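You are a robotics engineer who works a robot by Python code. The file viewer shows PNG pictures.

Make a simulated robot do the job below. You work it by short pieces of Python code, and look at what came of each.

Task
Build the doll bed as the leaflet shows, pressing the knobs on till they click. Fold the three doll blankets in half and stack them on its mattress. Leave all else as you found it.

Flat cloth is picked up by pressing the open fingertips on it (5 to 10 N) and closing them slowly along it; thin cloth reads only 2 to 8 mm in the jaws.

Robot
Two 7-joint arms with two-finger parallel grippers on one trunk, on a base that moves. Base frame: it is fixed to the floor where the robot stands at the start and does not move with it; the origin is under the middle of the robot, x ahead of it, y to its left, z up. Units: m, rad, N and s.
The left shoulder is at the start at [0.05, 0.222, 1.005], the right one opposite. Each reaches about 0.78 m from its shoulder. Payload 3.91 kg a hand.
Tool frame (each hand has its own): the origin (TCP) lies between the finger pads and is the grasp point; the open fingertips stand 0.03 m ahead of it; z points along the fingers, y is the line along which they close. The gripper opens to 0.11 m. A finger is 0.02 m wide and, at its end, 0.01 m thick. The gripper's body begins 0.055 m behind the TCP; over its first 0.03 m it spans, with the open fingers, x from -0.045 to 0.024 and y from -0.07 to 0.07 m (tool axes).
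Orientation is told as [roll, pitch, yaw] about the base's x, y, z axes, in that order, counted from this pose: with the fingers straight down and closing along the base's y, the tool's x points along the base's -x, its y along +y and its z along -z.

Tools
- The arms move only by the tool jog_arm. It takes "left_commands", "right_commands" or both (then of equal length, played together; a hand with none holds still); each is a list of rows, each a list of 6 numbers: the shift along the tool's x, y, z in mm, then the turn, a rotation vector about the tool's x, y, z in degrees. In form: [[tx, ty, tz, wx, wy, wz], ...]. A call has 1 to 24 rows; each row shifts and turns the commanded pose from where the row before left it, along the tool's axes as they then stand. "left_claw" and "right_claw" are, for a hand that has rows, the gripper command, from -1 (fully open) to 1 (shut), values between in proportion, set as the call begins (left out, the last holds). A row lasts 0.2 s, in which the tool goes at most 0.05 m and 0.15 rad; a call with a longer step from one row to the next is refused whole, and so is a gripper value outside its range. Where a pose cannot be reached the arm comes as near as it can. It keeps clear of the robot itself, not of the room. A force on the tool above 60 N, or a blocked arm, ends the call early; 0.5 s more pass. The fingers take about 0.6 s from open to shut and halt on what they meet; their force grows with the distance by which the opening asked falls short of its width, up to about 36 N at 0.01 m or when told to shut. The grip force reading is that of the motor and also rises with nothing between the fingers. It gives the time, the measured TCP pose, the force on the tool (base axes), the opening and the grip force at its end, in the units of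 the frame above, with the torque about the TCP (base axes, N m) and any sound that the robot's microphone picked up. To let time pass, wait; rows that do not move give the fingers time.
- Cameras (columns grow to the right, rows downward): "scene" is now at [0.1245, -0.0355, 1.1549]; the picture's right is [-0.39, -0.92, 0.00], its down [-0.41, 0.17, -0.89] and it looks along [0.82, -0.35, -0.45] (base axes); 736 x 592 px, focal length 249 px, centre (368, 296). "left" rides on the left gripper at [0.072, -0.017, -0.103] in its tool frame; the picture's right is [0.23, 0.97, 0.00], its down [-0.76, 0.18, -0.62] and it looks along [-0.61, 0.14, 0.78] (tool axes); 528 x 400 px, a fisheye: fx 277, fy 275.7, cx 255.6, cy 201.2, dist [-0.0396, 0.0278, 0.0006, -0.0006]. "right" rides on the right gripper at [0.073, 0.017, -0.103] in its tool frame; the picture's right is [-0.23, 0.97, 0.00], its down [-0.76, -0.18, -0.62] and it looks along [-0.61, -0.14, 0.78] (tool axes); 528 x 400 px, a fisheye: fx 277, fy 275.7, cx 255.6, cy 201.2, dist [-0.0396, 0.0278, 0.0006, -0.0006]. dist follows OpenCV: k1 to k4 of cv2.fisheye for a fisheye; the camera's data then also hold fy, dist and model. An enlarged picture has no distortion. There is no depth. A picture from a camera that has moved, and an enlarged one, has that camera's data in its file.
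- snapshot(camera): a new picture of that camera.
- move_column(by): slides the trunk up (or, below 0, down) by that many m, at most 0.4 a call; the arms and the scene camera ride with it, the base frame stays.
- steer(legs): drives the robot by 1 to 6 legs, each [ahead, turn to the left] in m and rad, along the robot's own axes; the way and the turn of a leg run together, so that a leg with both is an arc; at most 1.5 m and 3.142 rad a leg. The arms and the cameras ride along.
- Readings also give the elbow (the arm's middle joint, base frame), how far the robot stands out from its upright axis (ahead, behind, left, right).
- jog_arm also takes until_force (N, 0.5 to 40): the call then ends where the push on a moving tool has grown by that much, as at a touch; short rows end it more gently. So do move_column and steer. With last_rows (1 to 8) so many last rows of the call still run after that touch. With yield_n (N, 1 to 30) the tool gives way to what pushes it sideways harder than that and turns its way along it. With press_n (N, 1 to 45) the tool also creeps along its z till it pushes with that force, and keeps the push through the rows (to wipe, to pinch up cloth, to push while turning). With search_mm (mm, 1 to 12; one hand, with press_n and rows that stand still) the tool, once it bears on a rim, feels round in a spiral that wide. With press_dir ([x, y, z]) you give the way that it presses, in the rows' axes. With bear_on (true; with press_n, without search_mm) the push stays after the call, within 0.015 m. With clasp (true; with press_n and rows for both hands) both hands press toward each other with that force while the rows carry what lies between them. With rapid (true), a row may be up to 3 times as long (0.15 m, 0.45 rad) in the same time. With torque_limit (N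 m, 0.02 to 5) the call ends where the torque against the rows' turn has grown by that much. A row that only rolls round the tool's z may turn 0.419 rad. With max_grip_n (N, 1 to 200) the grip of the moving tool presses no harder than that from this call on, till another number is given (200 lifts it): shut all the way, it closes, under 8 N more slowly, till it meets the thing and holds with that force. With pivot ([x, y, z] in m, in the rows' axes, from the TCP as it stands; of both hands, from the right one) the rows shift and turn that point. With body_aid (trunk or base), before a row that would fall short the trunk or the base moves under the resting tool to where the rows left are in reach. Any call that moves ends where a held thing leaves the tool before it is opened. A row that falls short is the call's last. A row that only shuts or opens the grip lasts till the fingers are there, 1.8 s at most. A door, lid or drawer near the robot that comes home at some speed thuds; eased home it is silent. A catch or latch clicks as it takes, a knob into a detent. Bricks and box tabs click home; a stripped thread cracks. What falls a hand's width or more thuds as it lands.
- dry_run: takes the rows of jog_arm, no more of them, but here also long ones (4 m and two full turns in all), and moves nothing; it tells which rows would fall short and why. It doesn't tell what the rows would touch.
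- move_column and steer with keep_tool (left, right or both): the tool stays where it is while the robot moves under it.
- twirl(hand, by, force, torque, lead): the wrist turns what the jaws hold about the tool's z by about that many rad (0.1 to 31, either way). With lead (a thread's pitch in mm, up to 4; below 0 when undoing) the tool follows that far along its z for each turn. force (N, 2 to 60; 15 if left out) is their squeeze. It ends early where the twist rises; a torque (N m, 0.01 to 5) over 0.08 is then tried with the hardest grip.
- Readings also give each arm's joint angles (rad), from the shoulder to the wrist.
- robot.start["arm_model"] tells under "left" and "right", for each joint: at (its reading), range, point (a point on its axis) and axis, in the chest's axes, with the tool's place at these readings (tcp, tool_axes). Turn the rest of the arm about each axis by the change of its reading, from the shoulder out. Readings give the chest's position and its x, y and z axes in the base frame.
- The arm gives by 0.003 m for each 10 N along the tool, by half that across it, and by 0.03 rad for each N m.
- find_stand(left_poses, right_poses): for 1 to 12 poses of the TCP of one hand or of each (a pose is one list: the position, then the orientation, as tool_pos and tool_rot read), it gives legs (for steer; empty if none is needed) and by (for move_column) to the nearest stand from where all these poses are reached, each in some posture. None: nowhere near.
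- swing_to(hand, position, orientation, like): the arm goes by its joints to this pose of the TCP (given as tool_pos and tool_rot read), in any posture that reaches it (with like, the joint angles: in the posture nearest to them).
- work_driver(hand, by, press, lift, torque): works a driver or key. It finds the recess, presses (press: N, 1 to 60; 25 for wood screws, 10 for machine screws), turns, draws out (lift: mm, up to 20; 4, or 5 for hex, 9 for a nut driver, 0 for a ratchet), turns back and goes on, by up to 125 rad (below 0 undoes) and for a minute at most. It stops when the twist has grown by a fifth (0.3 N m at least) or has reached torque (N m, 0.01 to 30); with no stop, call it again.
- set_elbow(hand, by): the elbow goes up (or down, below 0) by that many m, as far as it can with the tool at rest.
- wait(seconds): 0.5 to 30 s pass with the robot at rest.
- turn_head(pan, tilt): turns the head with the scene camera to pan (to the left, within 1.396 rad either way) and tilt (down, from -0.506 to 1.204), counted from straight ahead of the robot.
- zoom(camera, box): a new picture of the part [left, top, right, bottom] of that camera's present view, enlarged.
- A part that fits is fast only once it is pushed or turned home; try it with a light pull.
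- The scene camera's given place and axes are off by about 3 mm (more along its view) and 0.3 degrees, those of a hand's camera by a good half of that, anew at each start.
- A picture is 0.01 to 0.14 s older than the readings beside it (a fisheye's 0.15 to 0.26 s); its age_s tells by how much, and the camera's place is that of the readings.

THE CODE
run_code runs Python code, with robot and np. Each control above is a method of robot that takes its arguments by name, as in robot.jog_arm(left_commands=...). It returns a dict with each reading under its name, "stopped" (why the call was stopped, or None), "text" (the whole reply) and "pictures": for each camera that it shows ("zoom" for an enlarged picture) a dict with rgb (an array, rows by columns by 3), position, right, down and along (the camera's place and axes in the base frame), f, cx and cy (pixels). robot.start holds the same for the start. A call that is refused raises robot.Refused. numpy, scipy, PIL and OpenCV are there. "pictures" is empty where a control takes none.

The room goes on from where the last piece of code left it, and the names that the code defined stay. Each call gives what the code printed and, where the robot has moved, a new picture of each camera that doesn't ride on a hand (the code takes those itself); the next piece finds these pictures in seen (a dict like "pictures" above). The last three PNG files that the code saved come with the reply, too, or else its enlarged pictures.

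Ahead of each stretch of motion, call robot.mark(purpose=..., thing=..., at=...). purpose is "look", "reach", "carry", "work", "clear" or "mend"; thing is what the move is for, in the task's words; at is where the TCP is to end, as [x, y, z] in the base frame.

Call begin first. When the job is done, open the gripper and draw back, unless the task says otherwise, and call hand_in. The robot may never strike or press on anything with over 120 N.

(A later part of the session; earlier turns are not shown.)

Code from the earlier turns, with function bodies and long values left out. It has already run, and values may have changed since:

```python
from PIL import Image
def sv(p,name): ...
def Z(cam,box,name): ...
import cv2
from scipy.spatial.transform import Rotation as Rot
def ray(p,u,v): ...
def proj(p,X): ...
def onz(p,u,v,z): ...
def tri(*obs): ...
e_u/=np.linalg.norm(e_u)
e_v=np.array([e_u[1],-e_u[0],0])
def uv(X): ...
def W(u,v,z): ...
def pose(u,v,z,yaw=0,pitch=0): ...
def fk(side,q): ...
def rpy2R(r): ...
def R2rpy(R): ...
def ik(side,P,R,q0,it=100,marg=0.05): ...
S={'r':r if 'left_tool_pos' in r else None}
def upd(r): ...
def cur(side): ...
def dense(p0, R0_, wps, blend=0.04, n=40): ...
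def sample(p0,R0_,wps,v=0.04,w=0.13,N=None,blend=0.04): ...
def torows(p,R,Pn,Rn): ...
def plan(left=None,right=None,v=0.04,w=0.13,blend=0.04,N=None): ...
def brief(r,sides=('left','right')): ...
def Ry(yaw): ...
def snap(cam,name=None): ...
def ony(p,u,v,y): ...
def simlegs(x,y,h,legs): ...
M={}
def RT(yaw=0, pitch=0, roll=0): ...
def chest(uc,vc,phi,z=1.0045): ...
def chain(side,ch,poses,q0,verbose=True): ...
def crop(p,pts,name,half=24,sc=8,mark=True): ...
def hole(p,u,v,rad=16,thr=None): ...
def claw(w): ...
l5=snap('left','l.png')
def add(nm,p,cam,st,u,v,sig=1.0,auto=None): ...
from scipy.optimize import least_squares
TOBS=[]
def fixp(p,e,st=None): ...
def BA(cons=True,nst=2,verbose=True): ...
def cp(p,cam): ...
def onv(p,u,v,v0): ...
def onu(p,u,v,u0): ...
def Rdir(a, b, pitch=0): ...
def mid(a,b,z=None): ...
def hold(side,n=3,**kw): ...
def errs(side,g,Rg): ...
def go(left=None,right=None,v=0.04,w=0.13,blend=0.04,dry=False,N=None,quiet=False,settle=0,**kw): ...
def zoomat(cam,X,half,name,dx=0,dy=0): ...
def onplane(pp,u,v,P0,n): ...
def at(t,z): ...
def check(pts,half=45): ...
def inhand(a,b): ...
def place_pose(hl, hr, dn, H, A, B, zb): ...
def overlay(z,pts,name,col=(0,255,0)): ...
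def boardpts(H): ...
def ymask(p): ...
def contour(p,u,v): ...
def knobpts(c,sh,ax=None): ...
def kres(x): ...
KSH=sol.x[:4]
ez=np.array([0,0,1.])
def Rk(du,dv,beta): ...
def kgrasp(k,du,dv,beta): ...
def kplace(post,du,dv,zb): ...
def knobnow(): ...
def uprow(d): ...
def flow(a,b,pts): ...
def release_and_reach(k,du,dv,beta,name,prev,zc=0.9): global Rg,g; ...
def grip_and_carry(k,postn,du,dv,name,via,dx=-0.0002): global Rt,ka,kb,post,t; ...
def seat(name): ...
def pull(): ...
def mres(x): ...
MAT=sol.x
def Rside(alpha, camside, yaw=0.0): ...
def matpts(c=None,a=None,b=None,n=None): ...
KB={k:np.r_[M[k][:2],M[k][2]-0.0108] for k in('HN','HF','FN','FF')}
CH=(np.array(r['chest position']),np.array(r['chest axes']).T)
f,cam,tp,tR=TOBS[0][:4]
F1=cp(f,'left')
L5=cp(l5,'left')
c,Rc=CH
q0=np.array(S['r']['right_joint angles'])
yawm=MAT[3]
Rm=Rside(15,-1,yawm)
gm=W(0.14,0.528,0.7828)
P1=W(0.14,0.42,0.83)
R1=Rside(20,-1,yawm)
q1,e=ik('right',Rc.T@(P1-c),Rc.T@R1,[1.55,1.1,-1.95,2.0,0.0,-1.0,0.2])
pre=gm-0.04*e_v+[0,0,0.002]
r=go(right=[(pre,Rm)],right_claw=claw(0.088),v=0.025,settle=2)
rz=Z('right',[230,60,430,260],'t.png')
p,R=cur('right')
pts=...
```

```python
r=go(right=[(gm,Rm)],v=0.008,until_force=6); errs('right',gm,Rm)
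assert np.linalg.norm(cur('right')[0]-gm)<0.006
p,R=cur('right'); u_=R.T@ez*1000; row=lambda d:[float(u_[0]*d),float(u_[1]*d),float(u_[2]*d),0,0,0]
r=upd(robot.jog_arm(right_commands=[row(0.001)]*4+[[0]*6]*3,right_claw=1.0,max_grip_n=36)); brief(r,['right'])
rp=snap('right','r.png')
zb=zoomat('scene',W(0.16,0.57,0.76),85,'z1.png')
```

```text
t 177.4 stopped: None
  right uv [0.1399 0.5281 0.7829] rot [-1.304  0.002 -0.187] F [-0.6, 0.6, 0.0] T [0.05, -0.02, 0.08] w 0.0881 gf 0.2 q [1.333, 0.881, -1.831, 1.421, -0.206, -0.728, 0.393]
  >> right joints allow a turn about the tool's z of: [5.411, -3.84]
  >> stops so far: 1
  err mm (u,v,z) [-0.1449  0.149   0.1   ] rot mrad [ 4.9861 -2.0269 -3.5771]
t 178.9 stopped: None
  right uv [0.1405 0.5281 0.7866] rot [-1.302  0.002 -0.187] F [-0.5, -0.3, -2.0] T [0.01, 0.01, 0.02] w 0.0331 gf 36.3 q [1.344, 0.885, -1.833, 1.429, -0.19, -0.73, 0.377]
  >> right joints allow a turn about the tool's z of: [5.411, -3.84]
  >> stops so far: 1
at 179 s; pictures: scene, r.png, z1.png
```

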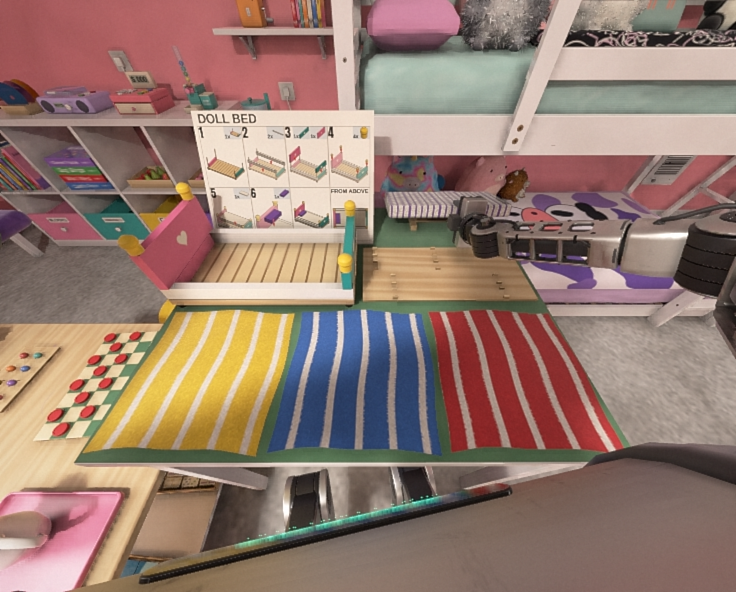

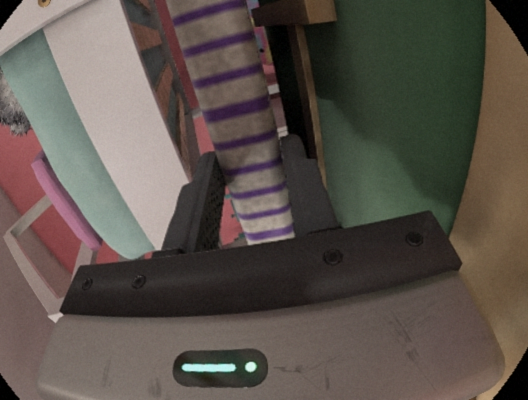

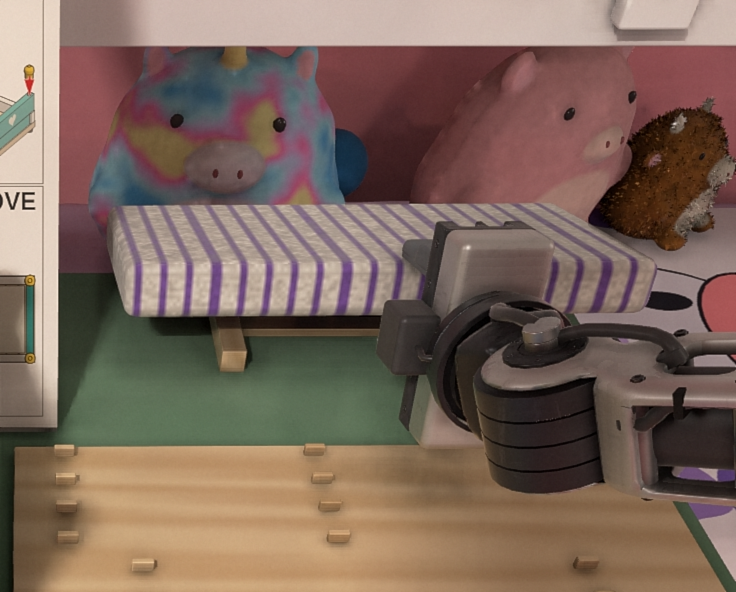

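```python
p,R=cur('right')
robot.mark(purpose='carry',thing='mattress',at=list(W(0.58,0.30,0.82)))
r=go(right=[(p+[0,0,0.02],R,0.015),(p+[0,0,0.05]-0.03*e_v,R)],v=0.02,settle=2)
rp=snap('right','r.png')
zb=zoomat('scene',W(0.16,0.55,0.81),85,'t.png')
p,R=cur('right')
MAT[6]=0.0335
mc=np.array([-0.018,0,-0.007+0.081])  # centre in tool axes
def matnow(mc,rv=np.zeros(3)):
    p,R=cur('right'); B=R@Rot.from_rotvec(rv).as_matrix(); return matpts(p+R@mc,B[:,0],B[:,2],B[:,1])
overlay(zb,matnow(mc),'z1.png')
```

```text
t 180.4 stopped: None
  right uv [0.1398 0.4981 0.8363] rot [-1.302  0.002 -0.188] F [-1.1, -1.0, -2.4] T [-0.05, -0.09, 0.17] w 0.0331 gf 36.7 q [1.475, 1.005, -1.869, 1.665, -0.068, -0.819, 0.26]
  >> right joints allow a turn about the tool's z of: [5.236, -3.665]
  >> stops so far: 1
at 180 s; pictures: scene, r.png, t.png, z1.png
```

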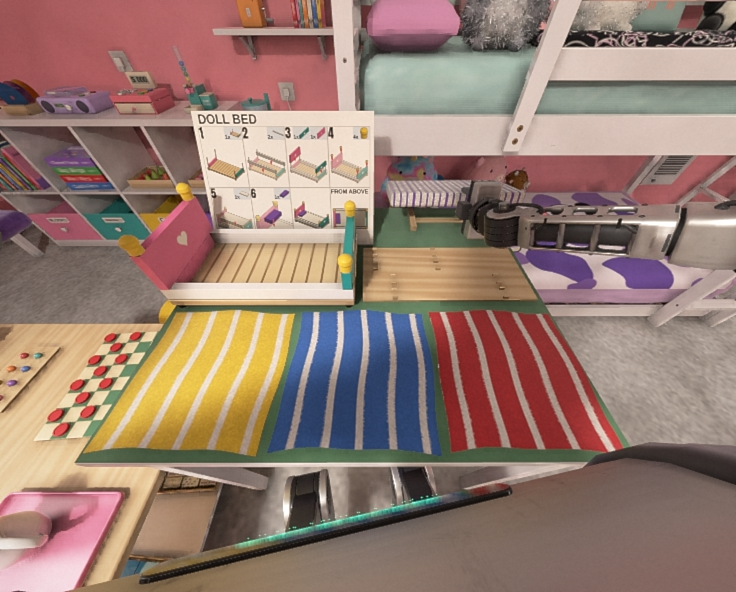

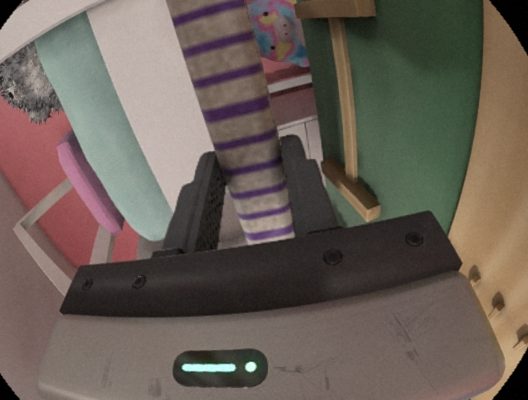

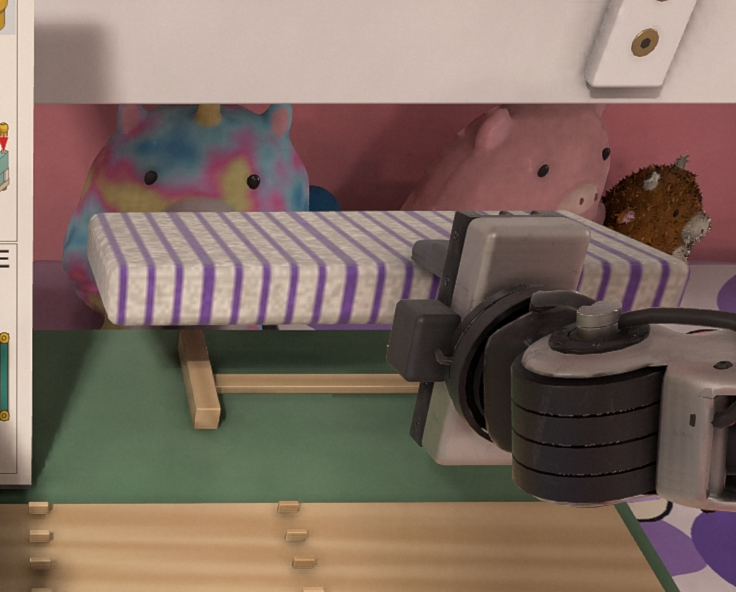

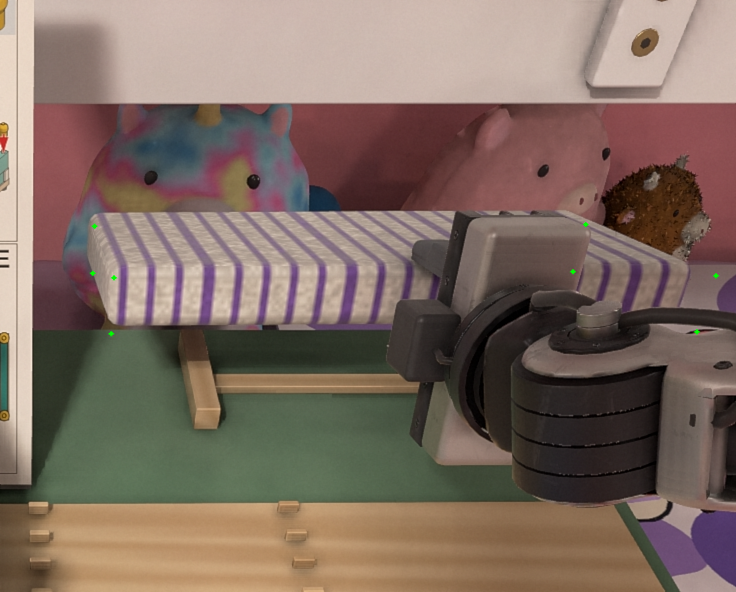

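```python
from scipy.spatial import ConvexHull
sph=np.array([[np.cos(a)*np.cos(b),np.sin(a)*np.cos(b),np.sin(b)] for a in np.linspace(0,2*np.pi,24,endpoint=False) for b in np.linspace(-1.57,1.57,13)])
MD=np.array([0.330,0.0335,0.161]); MR=0.007
def boxcloud(c,B,D=MD,rr=MR):
    cs=np.array([[i,j,k] for i in(-1,1) for j in(-1,1) for k in(-1,1)])*(D/2-rr)
    return c+((cs[:,None]+sph[None]*rr).reshape(-1,3))@B.T
def hulldist(q,pts):
    h=ConvexHull(q); return (np.array(pts)@h.equations[:,:2].T+h.equations[:,2]).max(1)
def drawhull(z,cloud,name):
    q=proj(z,cloud); h=ConvexHull(q); im=z['rgb'].copy()
    cv2.polylines(im,[np.int32(q[h.vertices]*16)],True,(0,255,0),1,cv2.LINE_AA,4); Image.fromarray(im).save(name)
MO=[(zb,cur('right'),[(105,212),(440,210),(120,324),(385,323),(88,228),(88.5,258),(96,286),(106,315),(578,217),(678,256),(687,280),(683,300)])]
def fitmat(x0=None):
    def res(x):
        out=[]
        for z,(p,R),pts in MO:
            out+=list(hulldist(proj(z,boxcloud(p+R@x[:3],R@Rot.from_rotvec(x[3:]).as_matrix())),pts))
        return np.r_[out,x[1]/0.0007,x[3]/0.02,x[5]/0.01]
    sol=least_squares(res,x0 if x0 is not None else [-0.018,0,0.085,0,0,0],x_scale=[0.001]*3+[0.005]*3,diff_step=None,jac='3-point'); print(sol.x*1000,np.round(sol.fun,1),np.sqrt(np.diag(np.linalg.inv(sol.jac.T@sol.jac)))*1000); return sol.x
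MX=fitmat()
def matcloud():
    p,R=cur('right'); return boxcloud(p+R@MX[:3],R@Rot.from_rotvec(MX[3:]).as_matrix())
drawhull(zb,matcloud(),'z1.png')
rz=Z('right',[150,60,350,260],'t.png'); p,R=cur('right')
s0_=MX[2]-0.0805
overlay(rz,[p+R@np.array([x_,y_,s0_]) for x_ in(-0.06,-0.04,-0.02,0,0.02) for y_ in(-0.01,0.01)],'z2.png')
```

```text
[-17.602   -1.6297  97.8793  18.3988 -11.4072   0.88  ] [ 1.   1.5  0.   0.4  0.3 -0.8  0.7  0.2 -1.6  1.4 -1.1  1.6 -2.3  0.9  0.1] [0.3888 0.2934 1.0172 3.4343 5.2261 1.9269]
at 180 s; pictures: z1.png, t.png, z2.png
```

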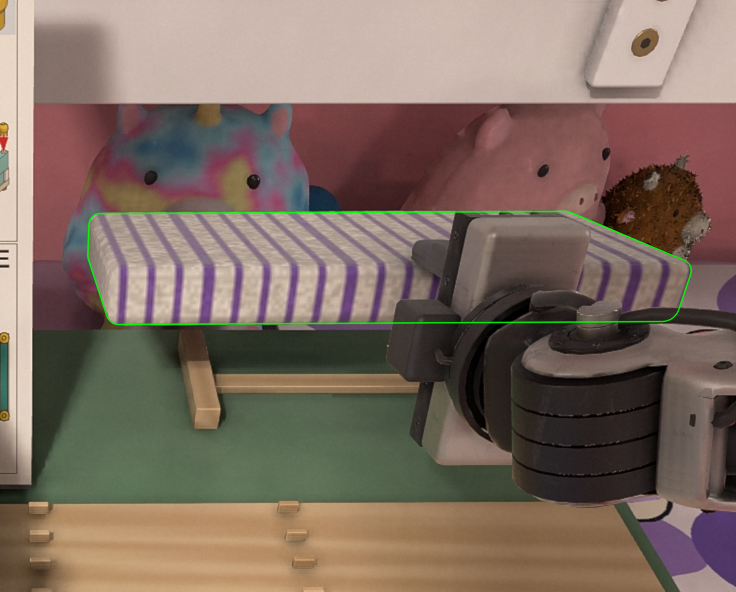

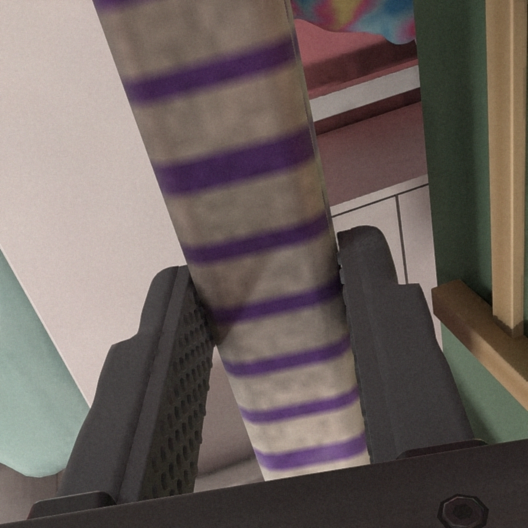

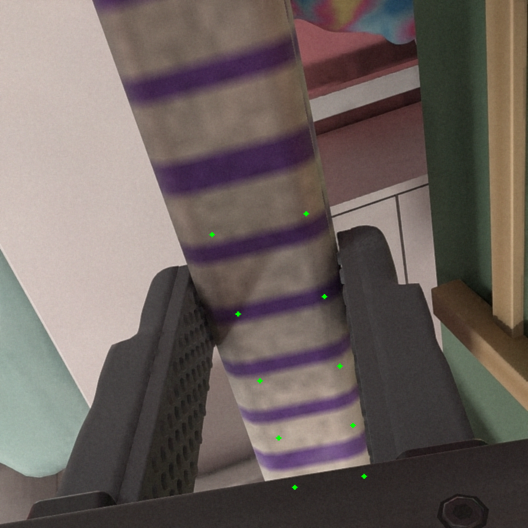

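```python
bedU=(M['HN']+M['HF']-M['FN']-M['FF']); bedU[2]=0; bedU/=np.linalg.norm(bedU); bedV=np.array([bedU[1],-bedU[0],0]); bedC=(M['HN']+M['HF']+M['FN']+M['FF'])/4; bedC[2]=0.7475
print(uv(bedC),np.arctan2(bedU@e_v,bedU@e_u))
def matpose(alpha,du,vfar,zlow):
    a=np.radians(alpha); z=np.cos(a)*bedV-np.sin(a)*ez; x=-bedU; B=np.stack([x,np.cross(z,x),z],1)
    Rt=B@Rot.from_rotvec(MX[3:]).as_matrix().T
    ext_v=MD[2]/2*np.cos(a)+MD[1]/2*np.sin(a); ext_z=MD[2]/2*np.sin(a)+MD[1]/2*np.cos(a)
    cen=bedC+du*bedU+(vfar-ext_v)*bedV+(zlow+ext_z)*ez
    return cen-Rt@MX[:3],Rt
t,Rt=matpose(15,-0.003,0.079,0.118)
print(uv(t))
p,R=cur('right')
wp=[(W(0.15,0.32,0.925),R,0.10),(W(0.45,0.274,0.945),Rt,0.08),(t,Rt)]
d=go(right=wp,dry=True); assert 'every row is in reach' in d['text']
r=go(right=wp,v=0.03,settle=2); errs('right',t,Rt); print('elbow',uv(np.array(r['right_elbow'])))
rp=snap('right','r.png')
zb=zoomat('scene',bedC+[0,0,0.12],135,'t.png'); drawhull(zb,matcloud(),'z1.png')
```

```text
[0.5967 0.3698 0.7475] -0.0029399877916877256
[0.5769 0.272  0.9281]
17 rows; every row is in reach
t 185.3 stopped: None
  right uv [0.5766 0.2707 0.9294] rot [-1.295  0.    -0.197] F [-2.1, -2.0, -0.2] T [0.23, -0.22, 0.32] w 0.0331 gf 36.4 q [1.56, -0.272, -1.677, 1.487, 0.328, -1.895, 0.211]
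  >> right joints allow a turn about the tool's z of: [2.793, -2.269]
  >> stops so far: 1
  err mm (u,v,z) [-0.3066 -1.2959  1.3173] rot mrad [-4.4087  3.8702  1.4305]
elbow [0.3028 0.1716 1.011 ]
at 185 s; pictures: scene, r.png, t.png, z1.png
```

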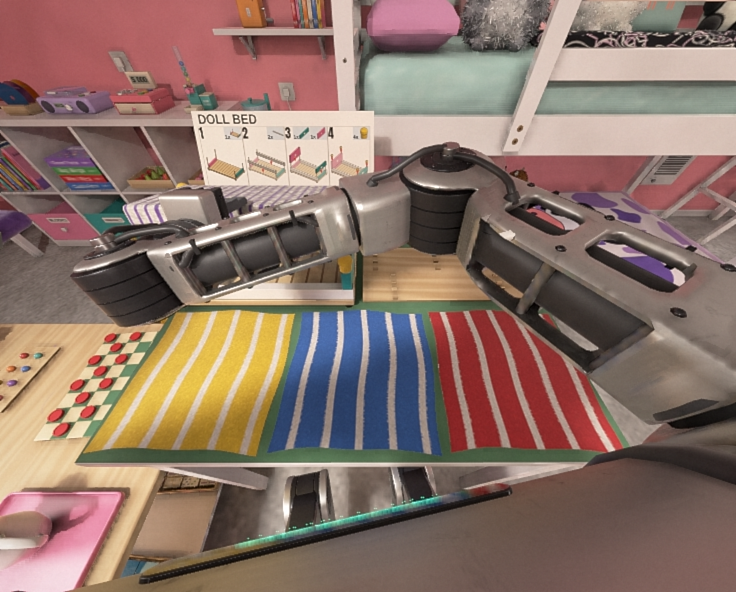

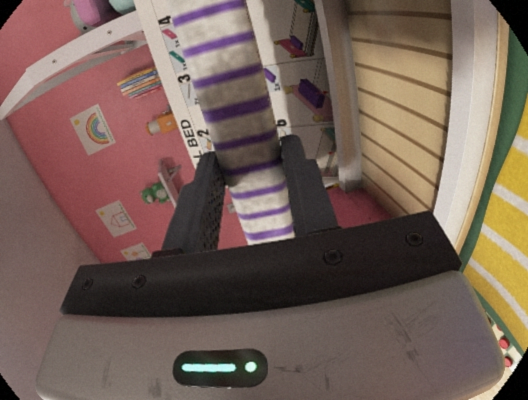

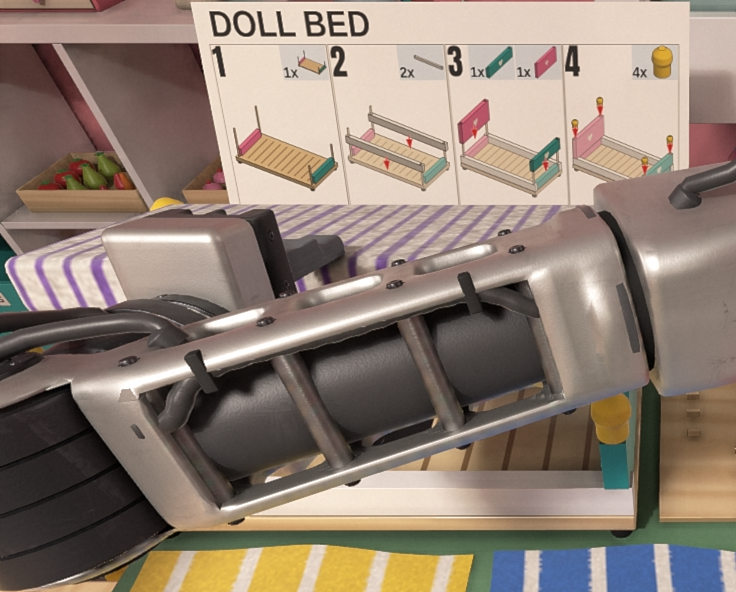

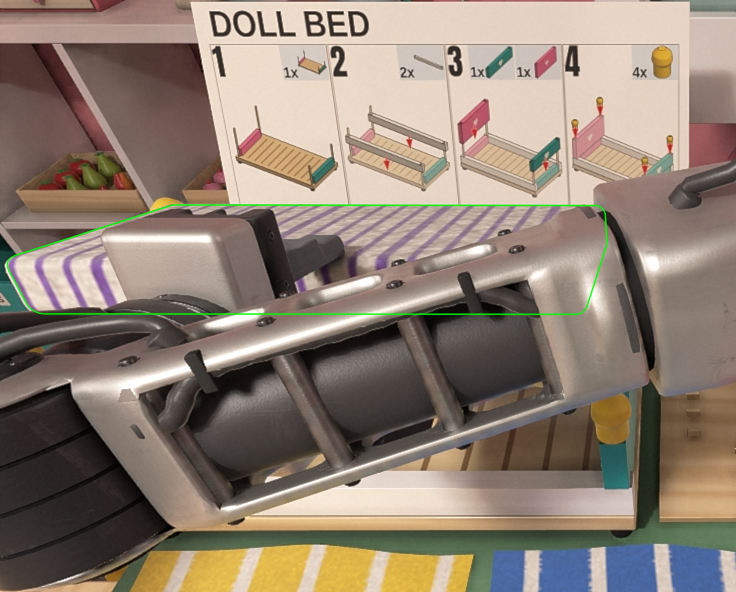

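```python
t,Rt=matpose(17,0.0,0.081,0.082); t1,Rt1=matpose(17,0.0,0.081,0.05)
r=go(right=[(t,Rt,0.01),(t1,Rt1)],v=0.012,settle=2,until_force=7); errs('right',t1,Rt1); print('elbow',uv(np.array(r['right_elbow'])))
rp=snap('right','r.png')
zb=zoomat('scene',bedC+[0,0,0.08],135,'t.png'); drawhull(zb,matcloud(),'z1.png')
```

```text
t 188.4 stopped: None
  right uv [0.5799 0.2755 0.8653] rot [-1.258  0.    -0.197] F [-0.1, -1.0, 0.6] T [0.23, -0.16, 0.06] w 0.0331 gf 36.3 q [1.436, -0.288, -1.763, 1.41, 0.272, -1.827, 0.272]
  >> right joints allow a turn about the tool's z of: [2.967, -3.491]
  >> stops so far: 1
  err mm (u,v,z) [-0.0534  0.3187 -0.6118] rot mrad [-2.316   4.2582  1.2841]
elbow [0.3057 0.166  0.975 ]
at 188 s; pictures: scene, r.png, t.png, z1.png
```

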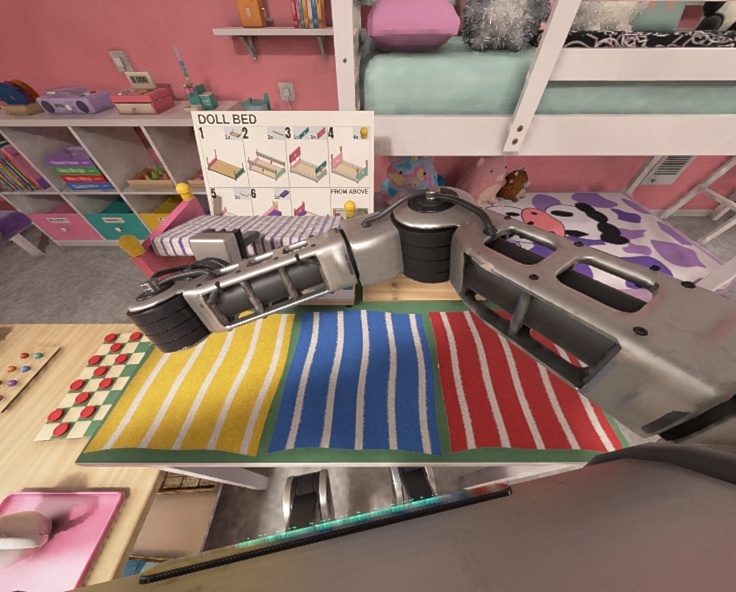

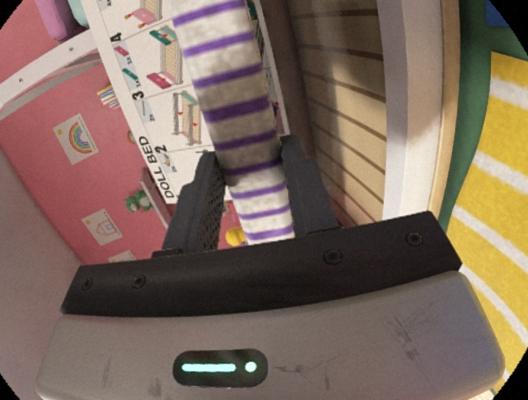

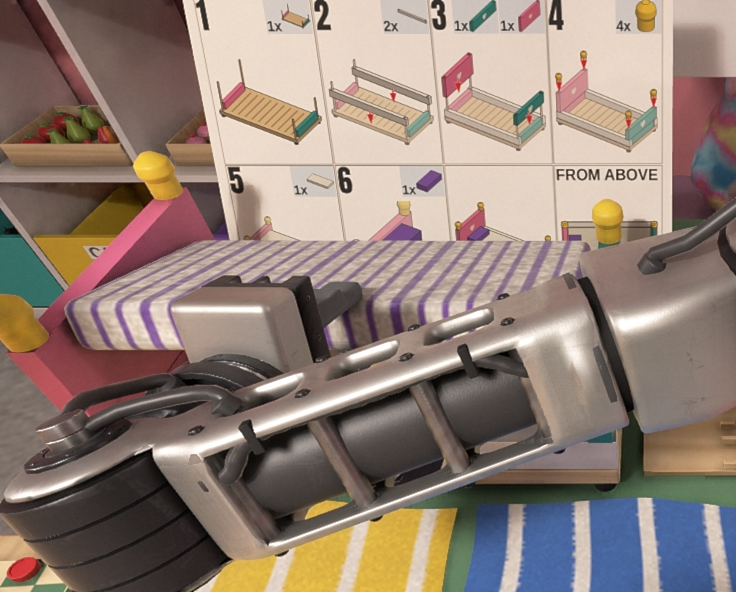

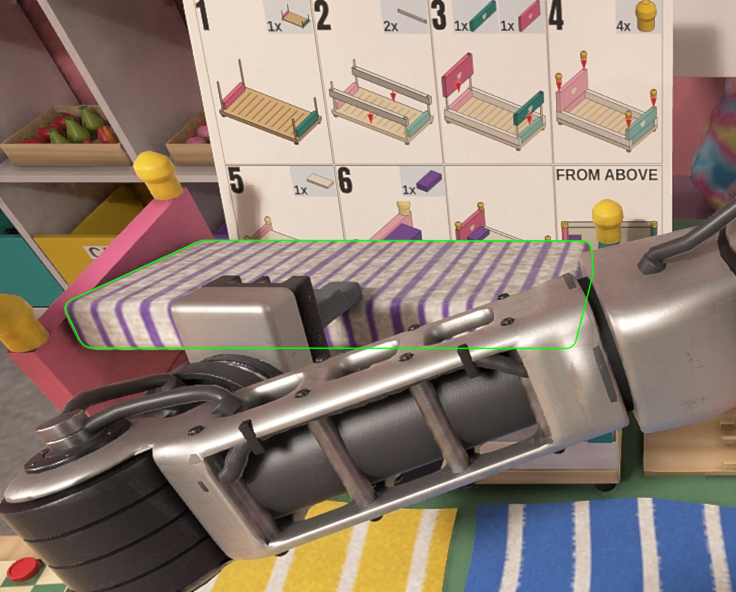

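```python
t2,Rt2=matpose(17,0.0,0.082,0.012); t3,Rt3=matpose(17,0.0,0.0855,0.0)
r=go(right=[(t2,Rt2,0.008),(t3,Rt3)],v=0.008,settle=1,until_force=6); errs('right',t3,Rt3)
zb=zoomat('scene',bedC+[0,0,0.05],135,'t.png'); drawhull(zb,matcloud(),'z1.png')
rp=snap('right','r.png')
```

```text
t 190.9 stopped: None
  right uv [0.5794 0.2795 0.8167] rot [-1.257  0.009 -0.199] F [0.2, -1.5, 0.7] T [0.32, -0.08, -0.06] w 0.0331 gf 36.1 q [1.351, -0.305, -1.855, 1.328, 0.229, -1.766, 0.333]
  >> right joints allow a turn about the tool's z of: [3.316, -3.491]
  >> stops so far: 1
  err mm (u,v,z) [-0.525  -0.2227  0.7882] rot mrad [-1.248  -4.7358 -0.7122]
at 191 s; pictures: scene, t.png, z1.png, r.png
```

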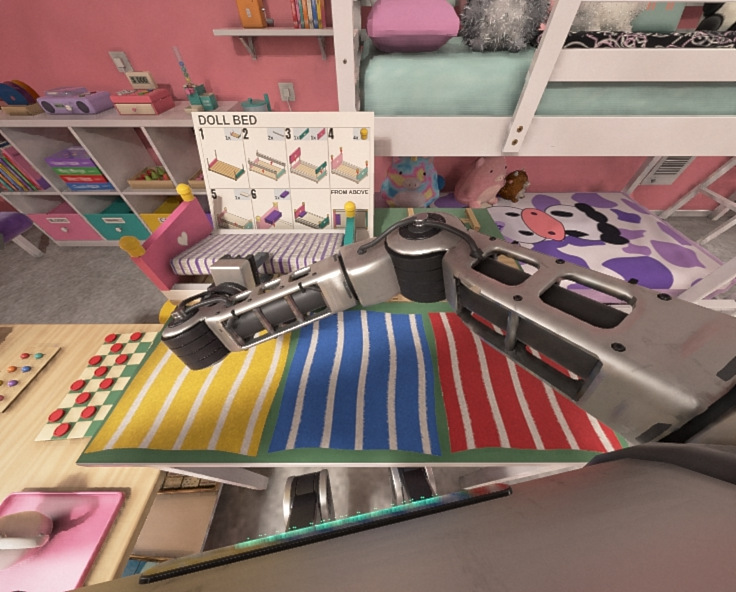

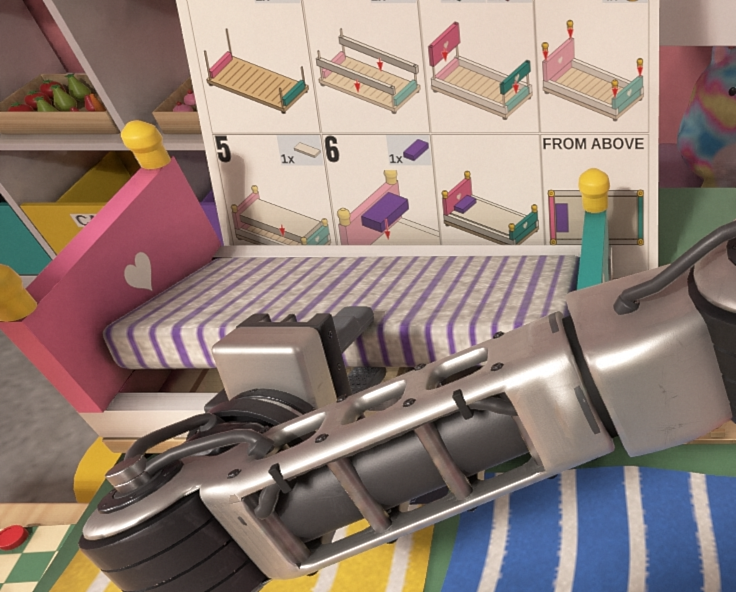

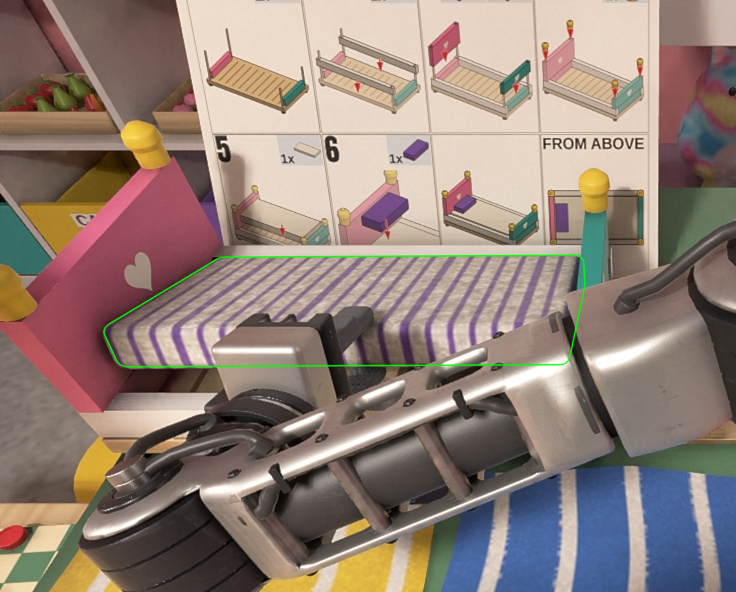

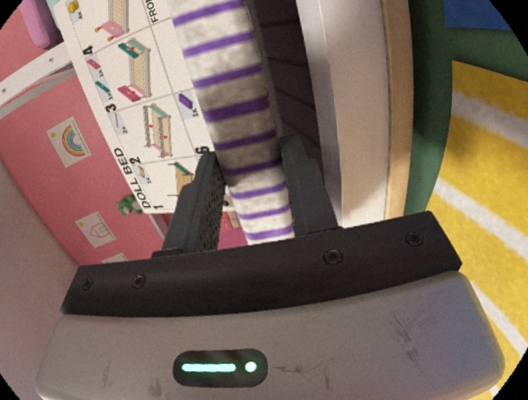

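```python
p,R=cur('right')
r=go(right=[(p+0.006*bedV-[0,0,0.0015],R)],v=0.002,settle=1,until_force=5); errs('right',t3,Rt3)
zb=zoomat('scene',bedC+[0,0,0.05],135,'t.png'); 
overlay(zb,np.concatenate([knobpts(KB[k],KSH)[:64:4] for k in KB]),'z1.png')
```

```text
t 192.3 stopped: stopped in row 4 (right hand): the force on the tool changed by as much as was asked; the commanded pose now lies on the row's line, as far along as the tool got
  right uv [0.5795 0.2806 0.8163] rot [-1.258  0.009 -0.201] F [-0.2, 0.3, 0.2] T [0.08, -0.06, -0.02] w 0.0331 gf 35.9 q [1.349, -0.305, -1.855, 1.323, 0.227, -1.763, 0.333]
  >> right joints allow a turn about the tool's z of: [3.316, -3.491]
  >> stops so far: 1
  >> stopped in row 4 (right hand): the force on the tool changed by as much as was asked; the commanded pose now lies on the row's line, as far along as the tool got
  err mm (u,v,z) [-0.4148  0.8763  0.3882] rot mrad [-2.2432 -4.7461 -2.7056]
at 192 s; pictures: scene, t.png, z1.png
```

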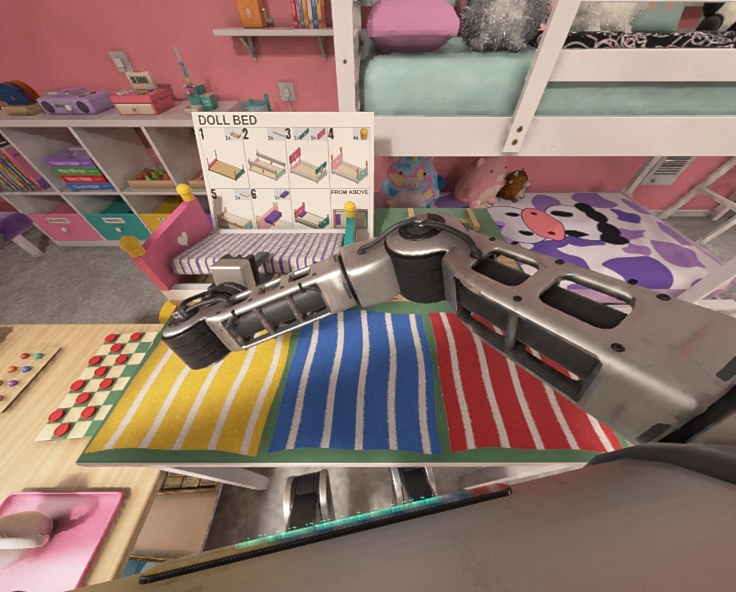

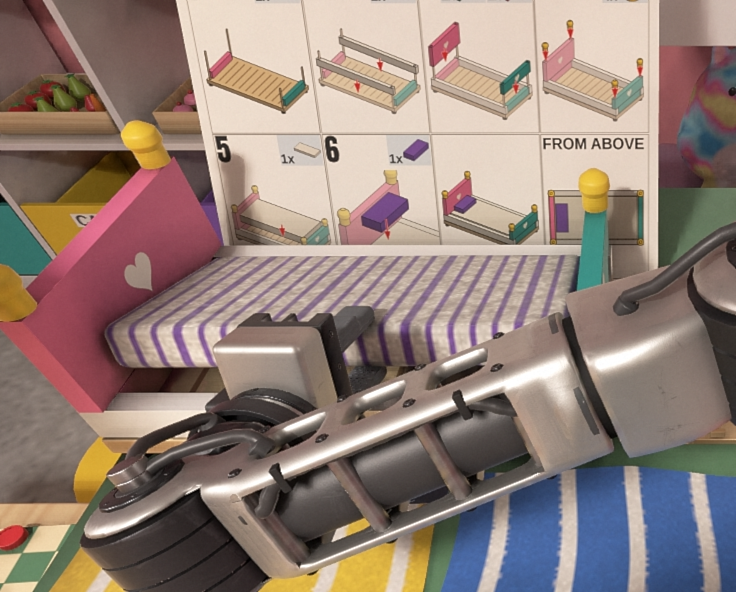

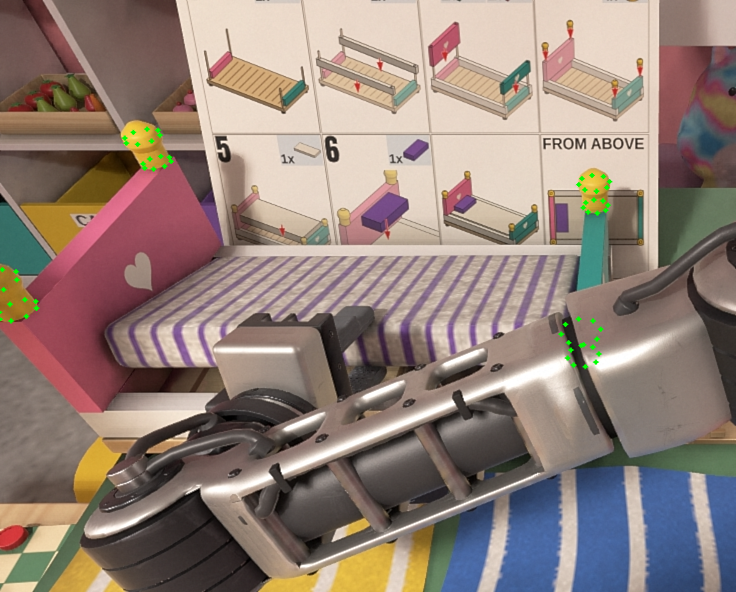

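```python
p,R=cur('right')
robot.mark(purpose='clear',thing='mattress',at=list(p-0.035*R[:,2]))
r=upd(robot.jog_arm(right_commands=[[0]*6]*2+[[0,0,-6,0,0,0],[0,0,-12,0,0,0],[0,0,-12,0,0,0],[0,0,-5,0,0,0],[0]*6,[0]*6],right_claw=claw(0.043))); brief(r,['right'])
zb=zoomat('scene',bedC+[0,0,0.05],135,'z1.png'); rp=snap('right','r.png')
```

```text
t 194.2 stopped: None
  right uv [0.5803 0.2472 0.8264] rot [-1.258  0.007 -0.201] F [-1.3, -2.3, -0.6] T [0.07, -0.16, 0.07] w 0.0432 gf 0.4 q [1.347, -0.33, -1.838, 1.407, 0.229, -1.871, 0.34]
  >> right joints allow a turn about the tool's z of: [3.316, -3.491]
  >> stops so far: 1
at 194 s; pictures: scene, z1.png, r.png
```

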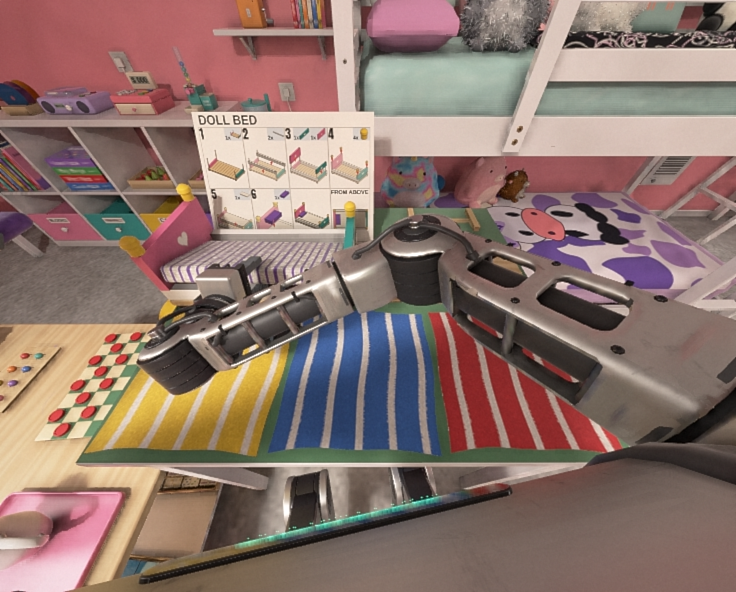

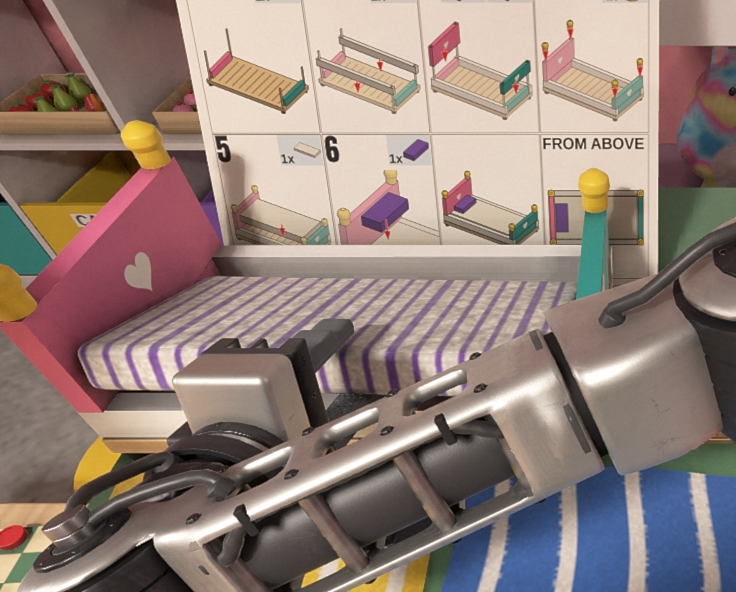

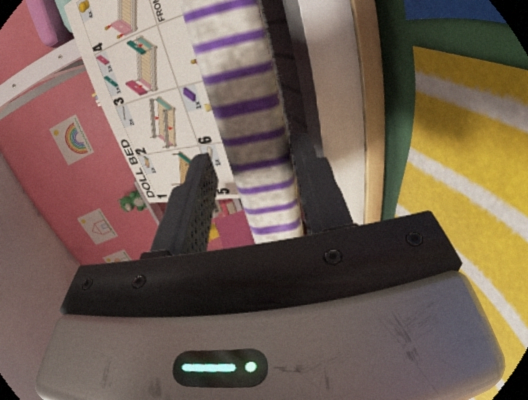

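```python
def matworld(x):
    du,vn,al,yw=x  # near bottom corner v (bed axes), pitch; far bottom edge on the slats
    U=np.cos(yw)*bedU+np.sin(yw)*bedV; V=-np.sin(yw)*bedU+np.cos(yw)*bedV
    z=np.cos(al)*V-np.sin(al)*ez; B=np.stack([-U,np.cross(z,-U),z],1)
    N=bedC+du*bedU+vn*bedV+MD[2]*np.sin(al)*ez
    return N+MD[2]/2*z-MD[1]/2*B[:,1],B,N
def fitworld(z,pts,x0):
    sol=least_squares(lambda x:hulldist(proj(z,boxcloud(*matworld(x)[:2])),pts),x0,x_scale=[0.001,0.001,0.01,0.01],jac='3-point')
    print(sol.x,np.round(sol.fun,1),'near bottom corner',uv(matworld(sol.x)[2])); return sol.x
MW=fitworld(zb,[(215,276),(400,279),(565,282),(190,285),(95,336),(80,362),(88,381),(105,389),(170,391),(350,394),(390,394)],[0,-0.11,0.3,0])
drawhull(zb,boxcloud(*matworld(MW)[:2]),'z1.png')
p,R=cur('right'); print('lower tip',uv(p+R@np.array([0,0.0216,0.03])))
```

```text
[ 0.0027 -0.1102  0.3256  0.0307] [-0.3 -0.1 -0.3  0.7  0.8 -0.6 -0.1  0.3  1.   0.3 -0.6] near bottom corner [0.5991 0.2596 0.799 ]
lower tip [0.5799 0.2691 0.7966]
at 194 s; pictures: z1.png
```

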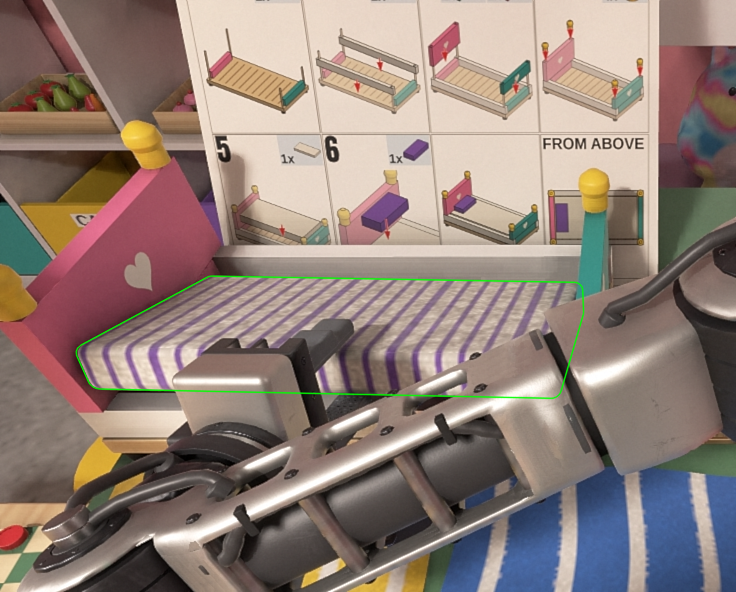

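```python
p,R=cur('right')
robot.mark(purpose='mend',thing='mattress',at=list(W(0.585,0.275,0.84)))
Rpush=Rside(21,-1,-0.12); tipo=np.array([0,0.0375,0.03])
def tippose(u,v,z): return W(u,v,z)-Rpush@tipo
A_=p-0.008*bedV
print(uv(tippose(0.588,0.236,0.783)))
d=go(right=[(A_,R,0.0),(tippose(0.588,0.236,0.783),Rpush,0.0),(tippose(0.59,0.236,0.799),Rpush,0.0),(tippose(0.592,0.292,0.797),Rpush)],v=0.006,dry=True)
assert 'every row is in reach' in d['text']
r=go(right=[(A_,R)],v=0.008,quiet=True)
r=upd(robot.jog_arm(right_commands=[[0]*6]*2,right_claw=claw(0.075)))
r=go(right=[(tippose(0.588,0.236,0.783),Rpush)],v=0.012,settle=2)
zb=zoomat('scene',bedC+[0,0,0.04]-0.03*bedV,140,'z1.png'); rp=snap('right','r.png')
```

```text
[0.5863 0.2215 0.8288]
18 rows; every row is in reach
t 197.4 stopped: None
  right uv [0.5857 0.2213 0.8286] rot [-1.209  0.    -0.07 ] F [-1.6, -2.6, -0.1] T [0.14, -0.31, 0.14] w 0.0751 gf 0.1 q [1.356, -0.291, -1.82, 1.552, 0.236, -1.843, 0.318]
  >> right joints allow a turn about the tool's z of: [3.491, -3.491]
  >> stops so far: 1
at 197 s; pictures: scene, z1.png, r.png
```

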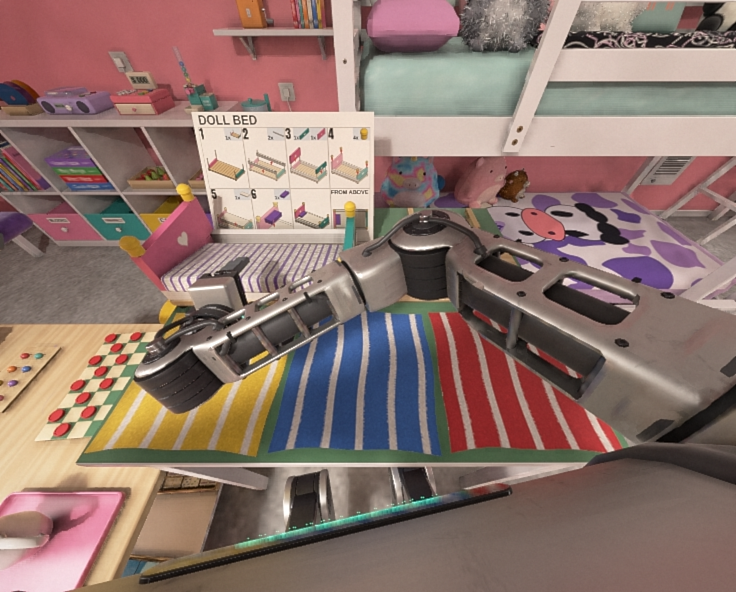

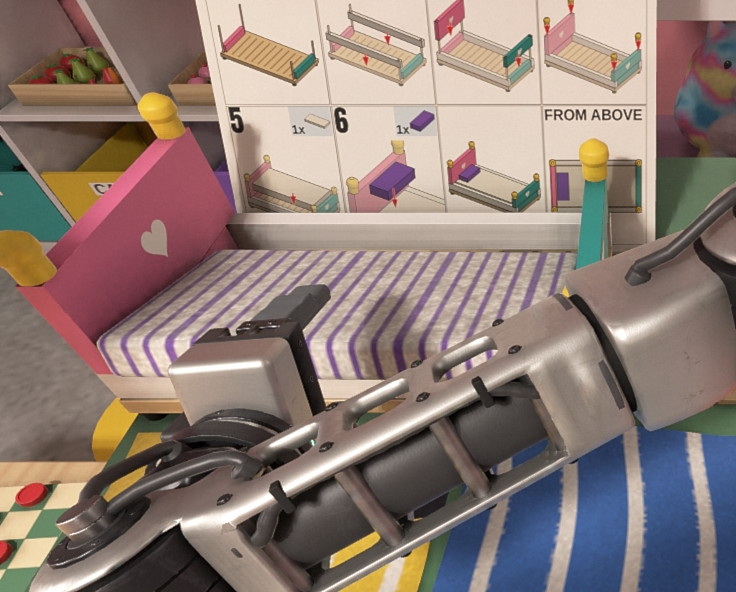

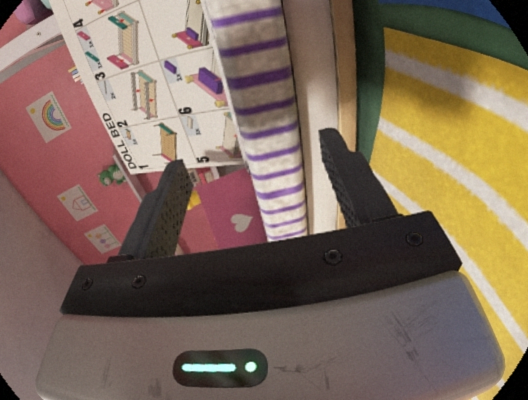

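```python
MW=fitworld(zb,[(225,250),(400,251),(565,253),(205,258),(112,327),(99,350),(106,368),(122,376),(165,377),(340,379),(375,379)],[0,-0.115,0.23,0])
r=go(right=[(tippose(0.590,0.238,0.799),Rpush,0.008),(tippose(0.591,0.2915,0.7965),Rpush)],v=0.007,settle=2,until_force=8)
p,R=cur('right'); print('tip',uv(p+R@tipo))
zb=zoomat('scene',bedC+[0,0,0.04]-0.03*bedV,140,'z1.png'); rp=snap('right','r.png')
```

```text
[ 0.0013 -0.1208  0.2391  0.0169] [-0.   0.5 -0.1 -0.2 -0.2 -1.2  1.5 -0.4  0.1  0.3 -0.1] near bottom corner [0.5976 0.249  0.7856]
t 200.8 stopped: None
  right uv [0.5898 0.2773 0.8427] rot [-1.201 -0.002 -0.07 ] F [0.1, 0.6, 0.1] T [0.04, -0.09, -0.01] w 0.0751 gf 0.1 q [1.41, -0.243, -1.78, 1.443, 0.267, -1.684, 0.25]
  >> right joints allow a turn about the tool's z of: [3.491, -3.491]
  >> stops so far: 1
tip [0.5916 0.2916 0.7969]
at 201 s; pictures: scene, z1.png, r.png
```

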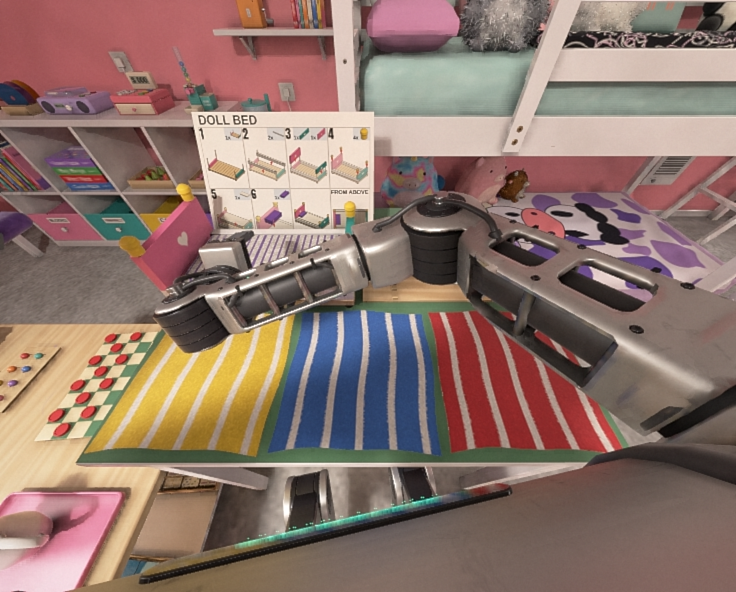

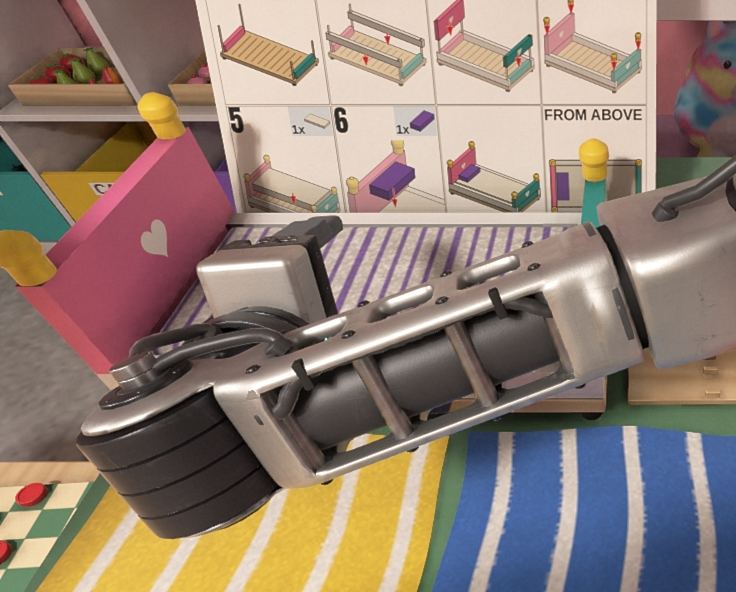

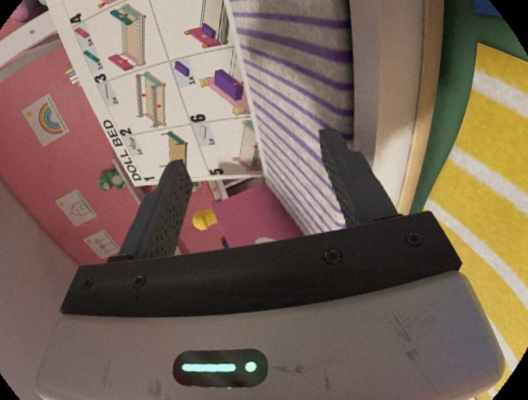

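```python
p,R=cur('right')
wpR=[(W(0.54,0.235,0.91),Rside(35,-1,-0.12),0.05),(W(0.30,0.15,0.88),Rside(90,-1))]
d=go(right=wpR,dry=True); assert 'every row is in reach' in d['text']
robot.mark(purpose='clear',thing='mattress',at=list(W(0.30,0.15,0.88)))
r=go(right=wpR,right_claw=claw(0.05)); print('elbow',uv(np.array(r['right_elbow'])))
zb=zoomat('scene',bedC+[0,0,0.04],125,'t.png')
MW=np.array([0,-0.0805,0,0]); drawhull(zb,boxcloud(*matworld(MW)[:2]),'z1.png')
lp3=cp(snap('left','l.png'),'left')
```

```text
12 rows; every row is in reach
t 203.7 stopped: None
  right uv [0.2998 0.1496 0.88  ] rot [ 0.002 -0.002 -0.19 ] F [2.8, -2.3, 0.6] T [0.36, 0.36, -0.06] w 0.0502 gf 0.1 q [1.578, 0.731, -1.367, 2.272, 1.712, -1.724, 0.159]
  >> right joints allow a turn about the tool's z of: [2.793, -3.142]
  >> stops so far: 1
elbow [0.0162 0.175  1.023 ]
at 204 s; pictures: scene, t.png, z1.png, l.png
```

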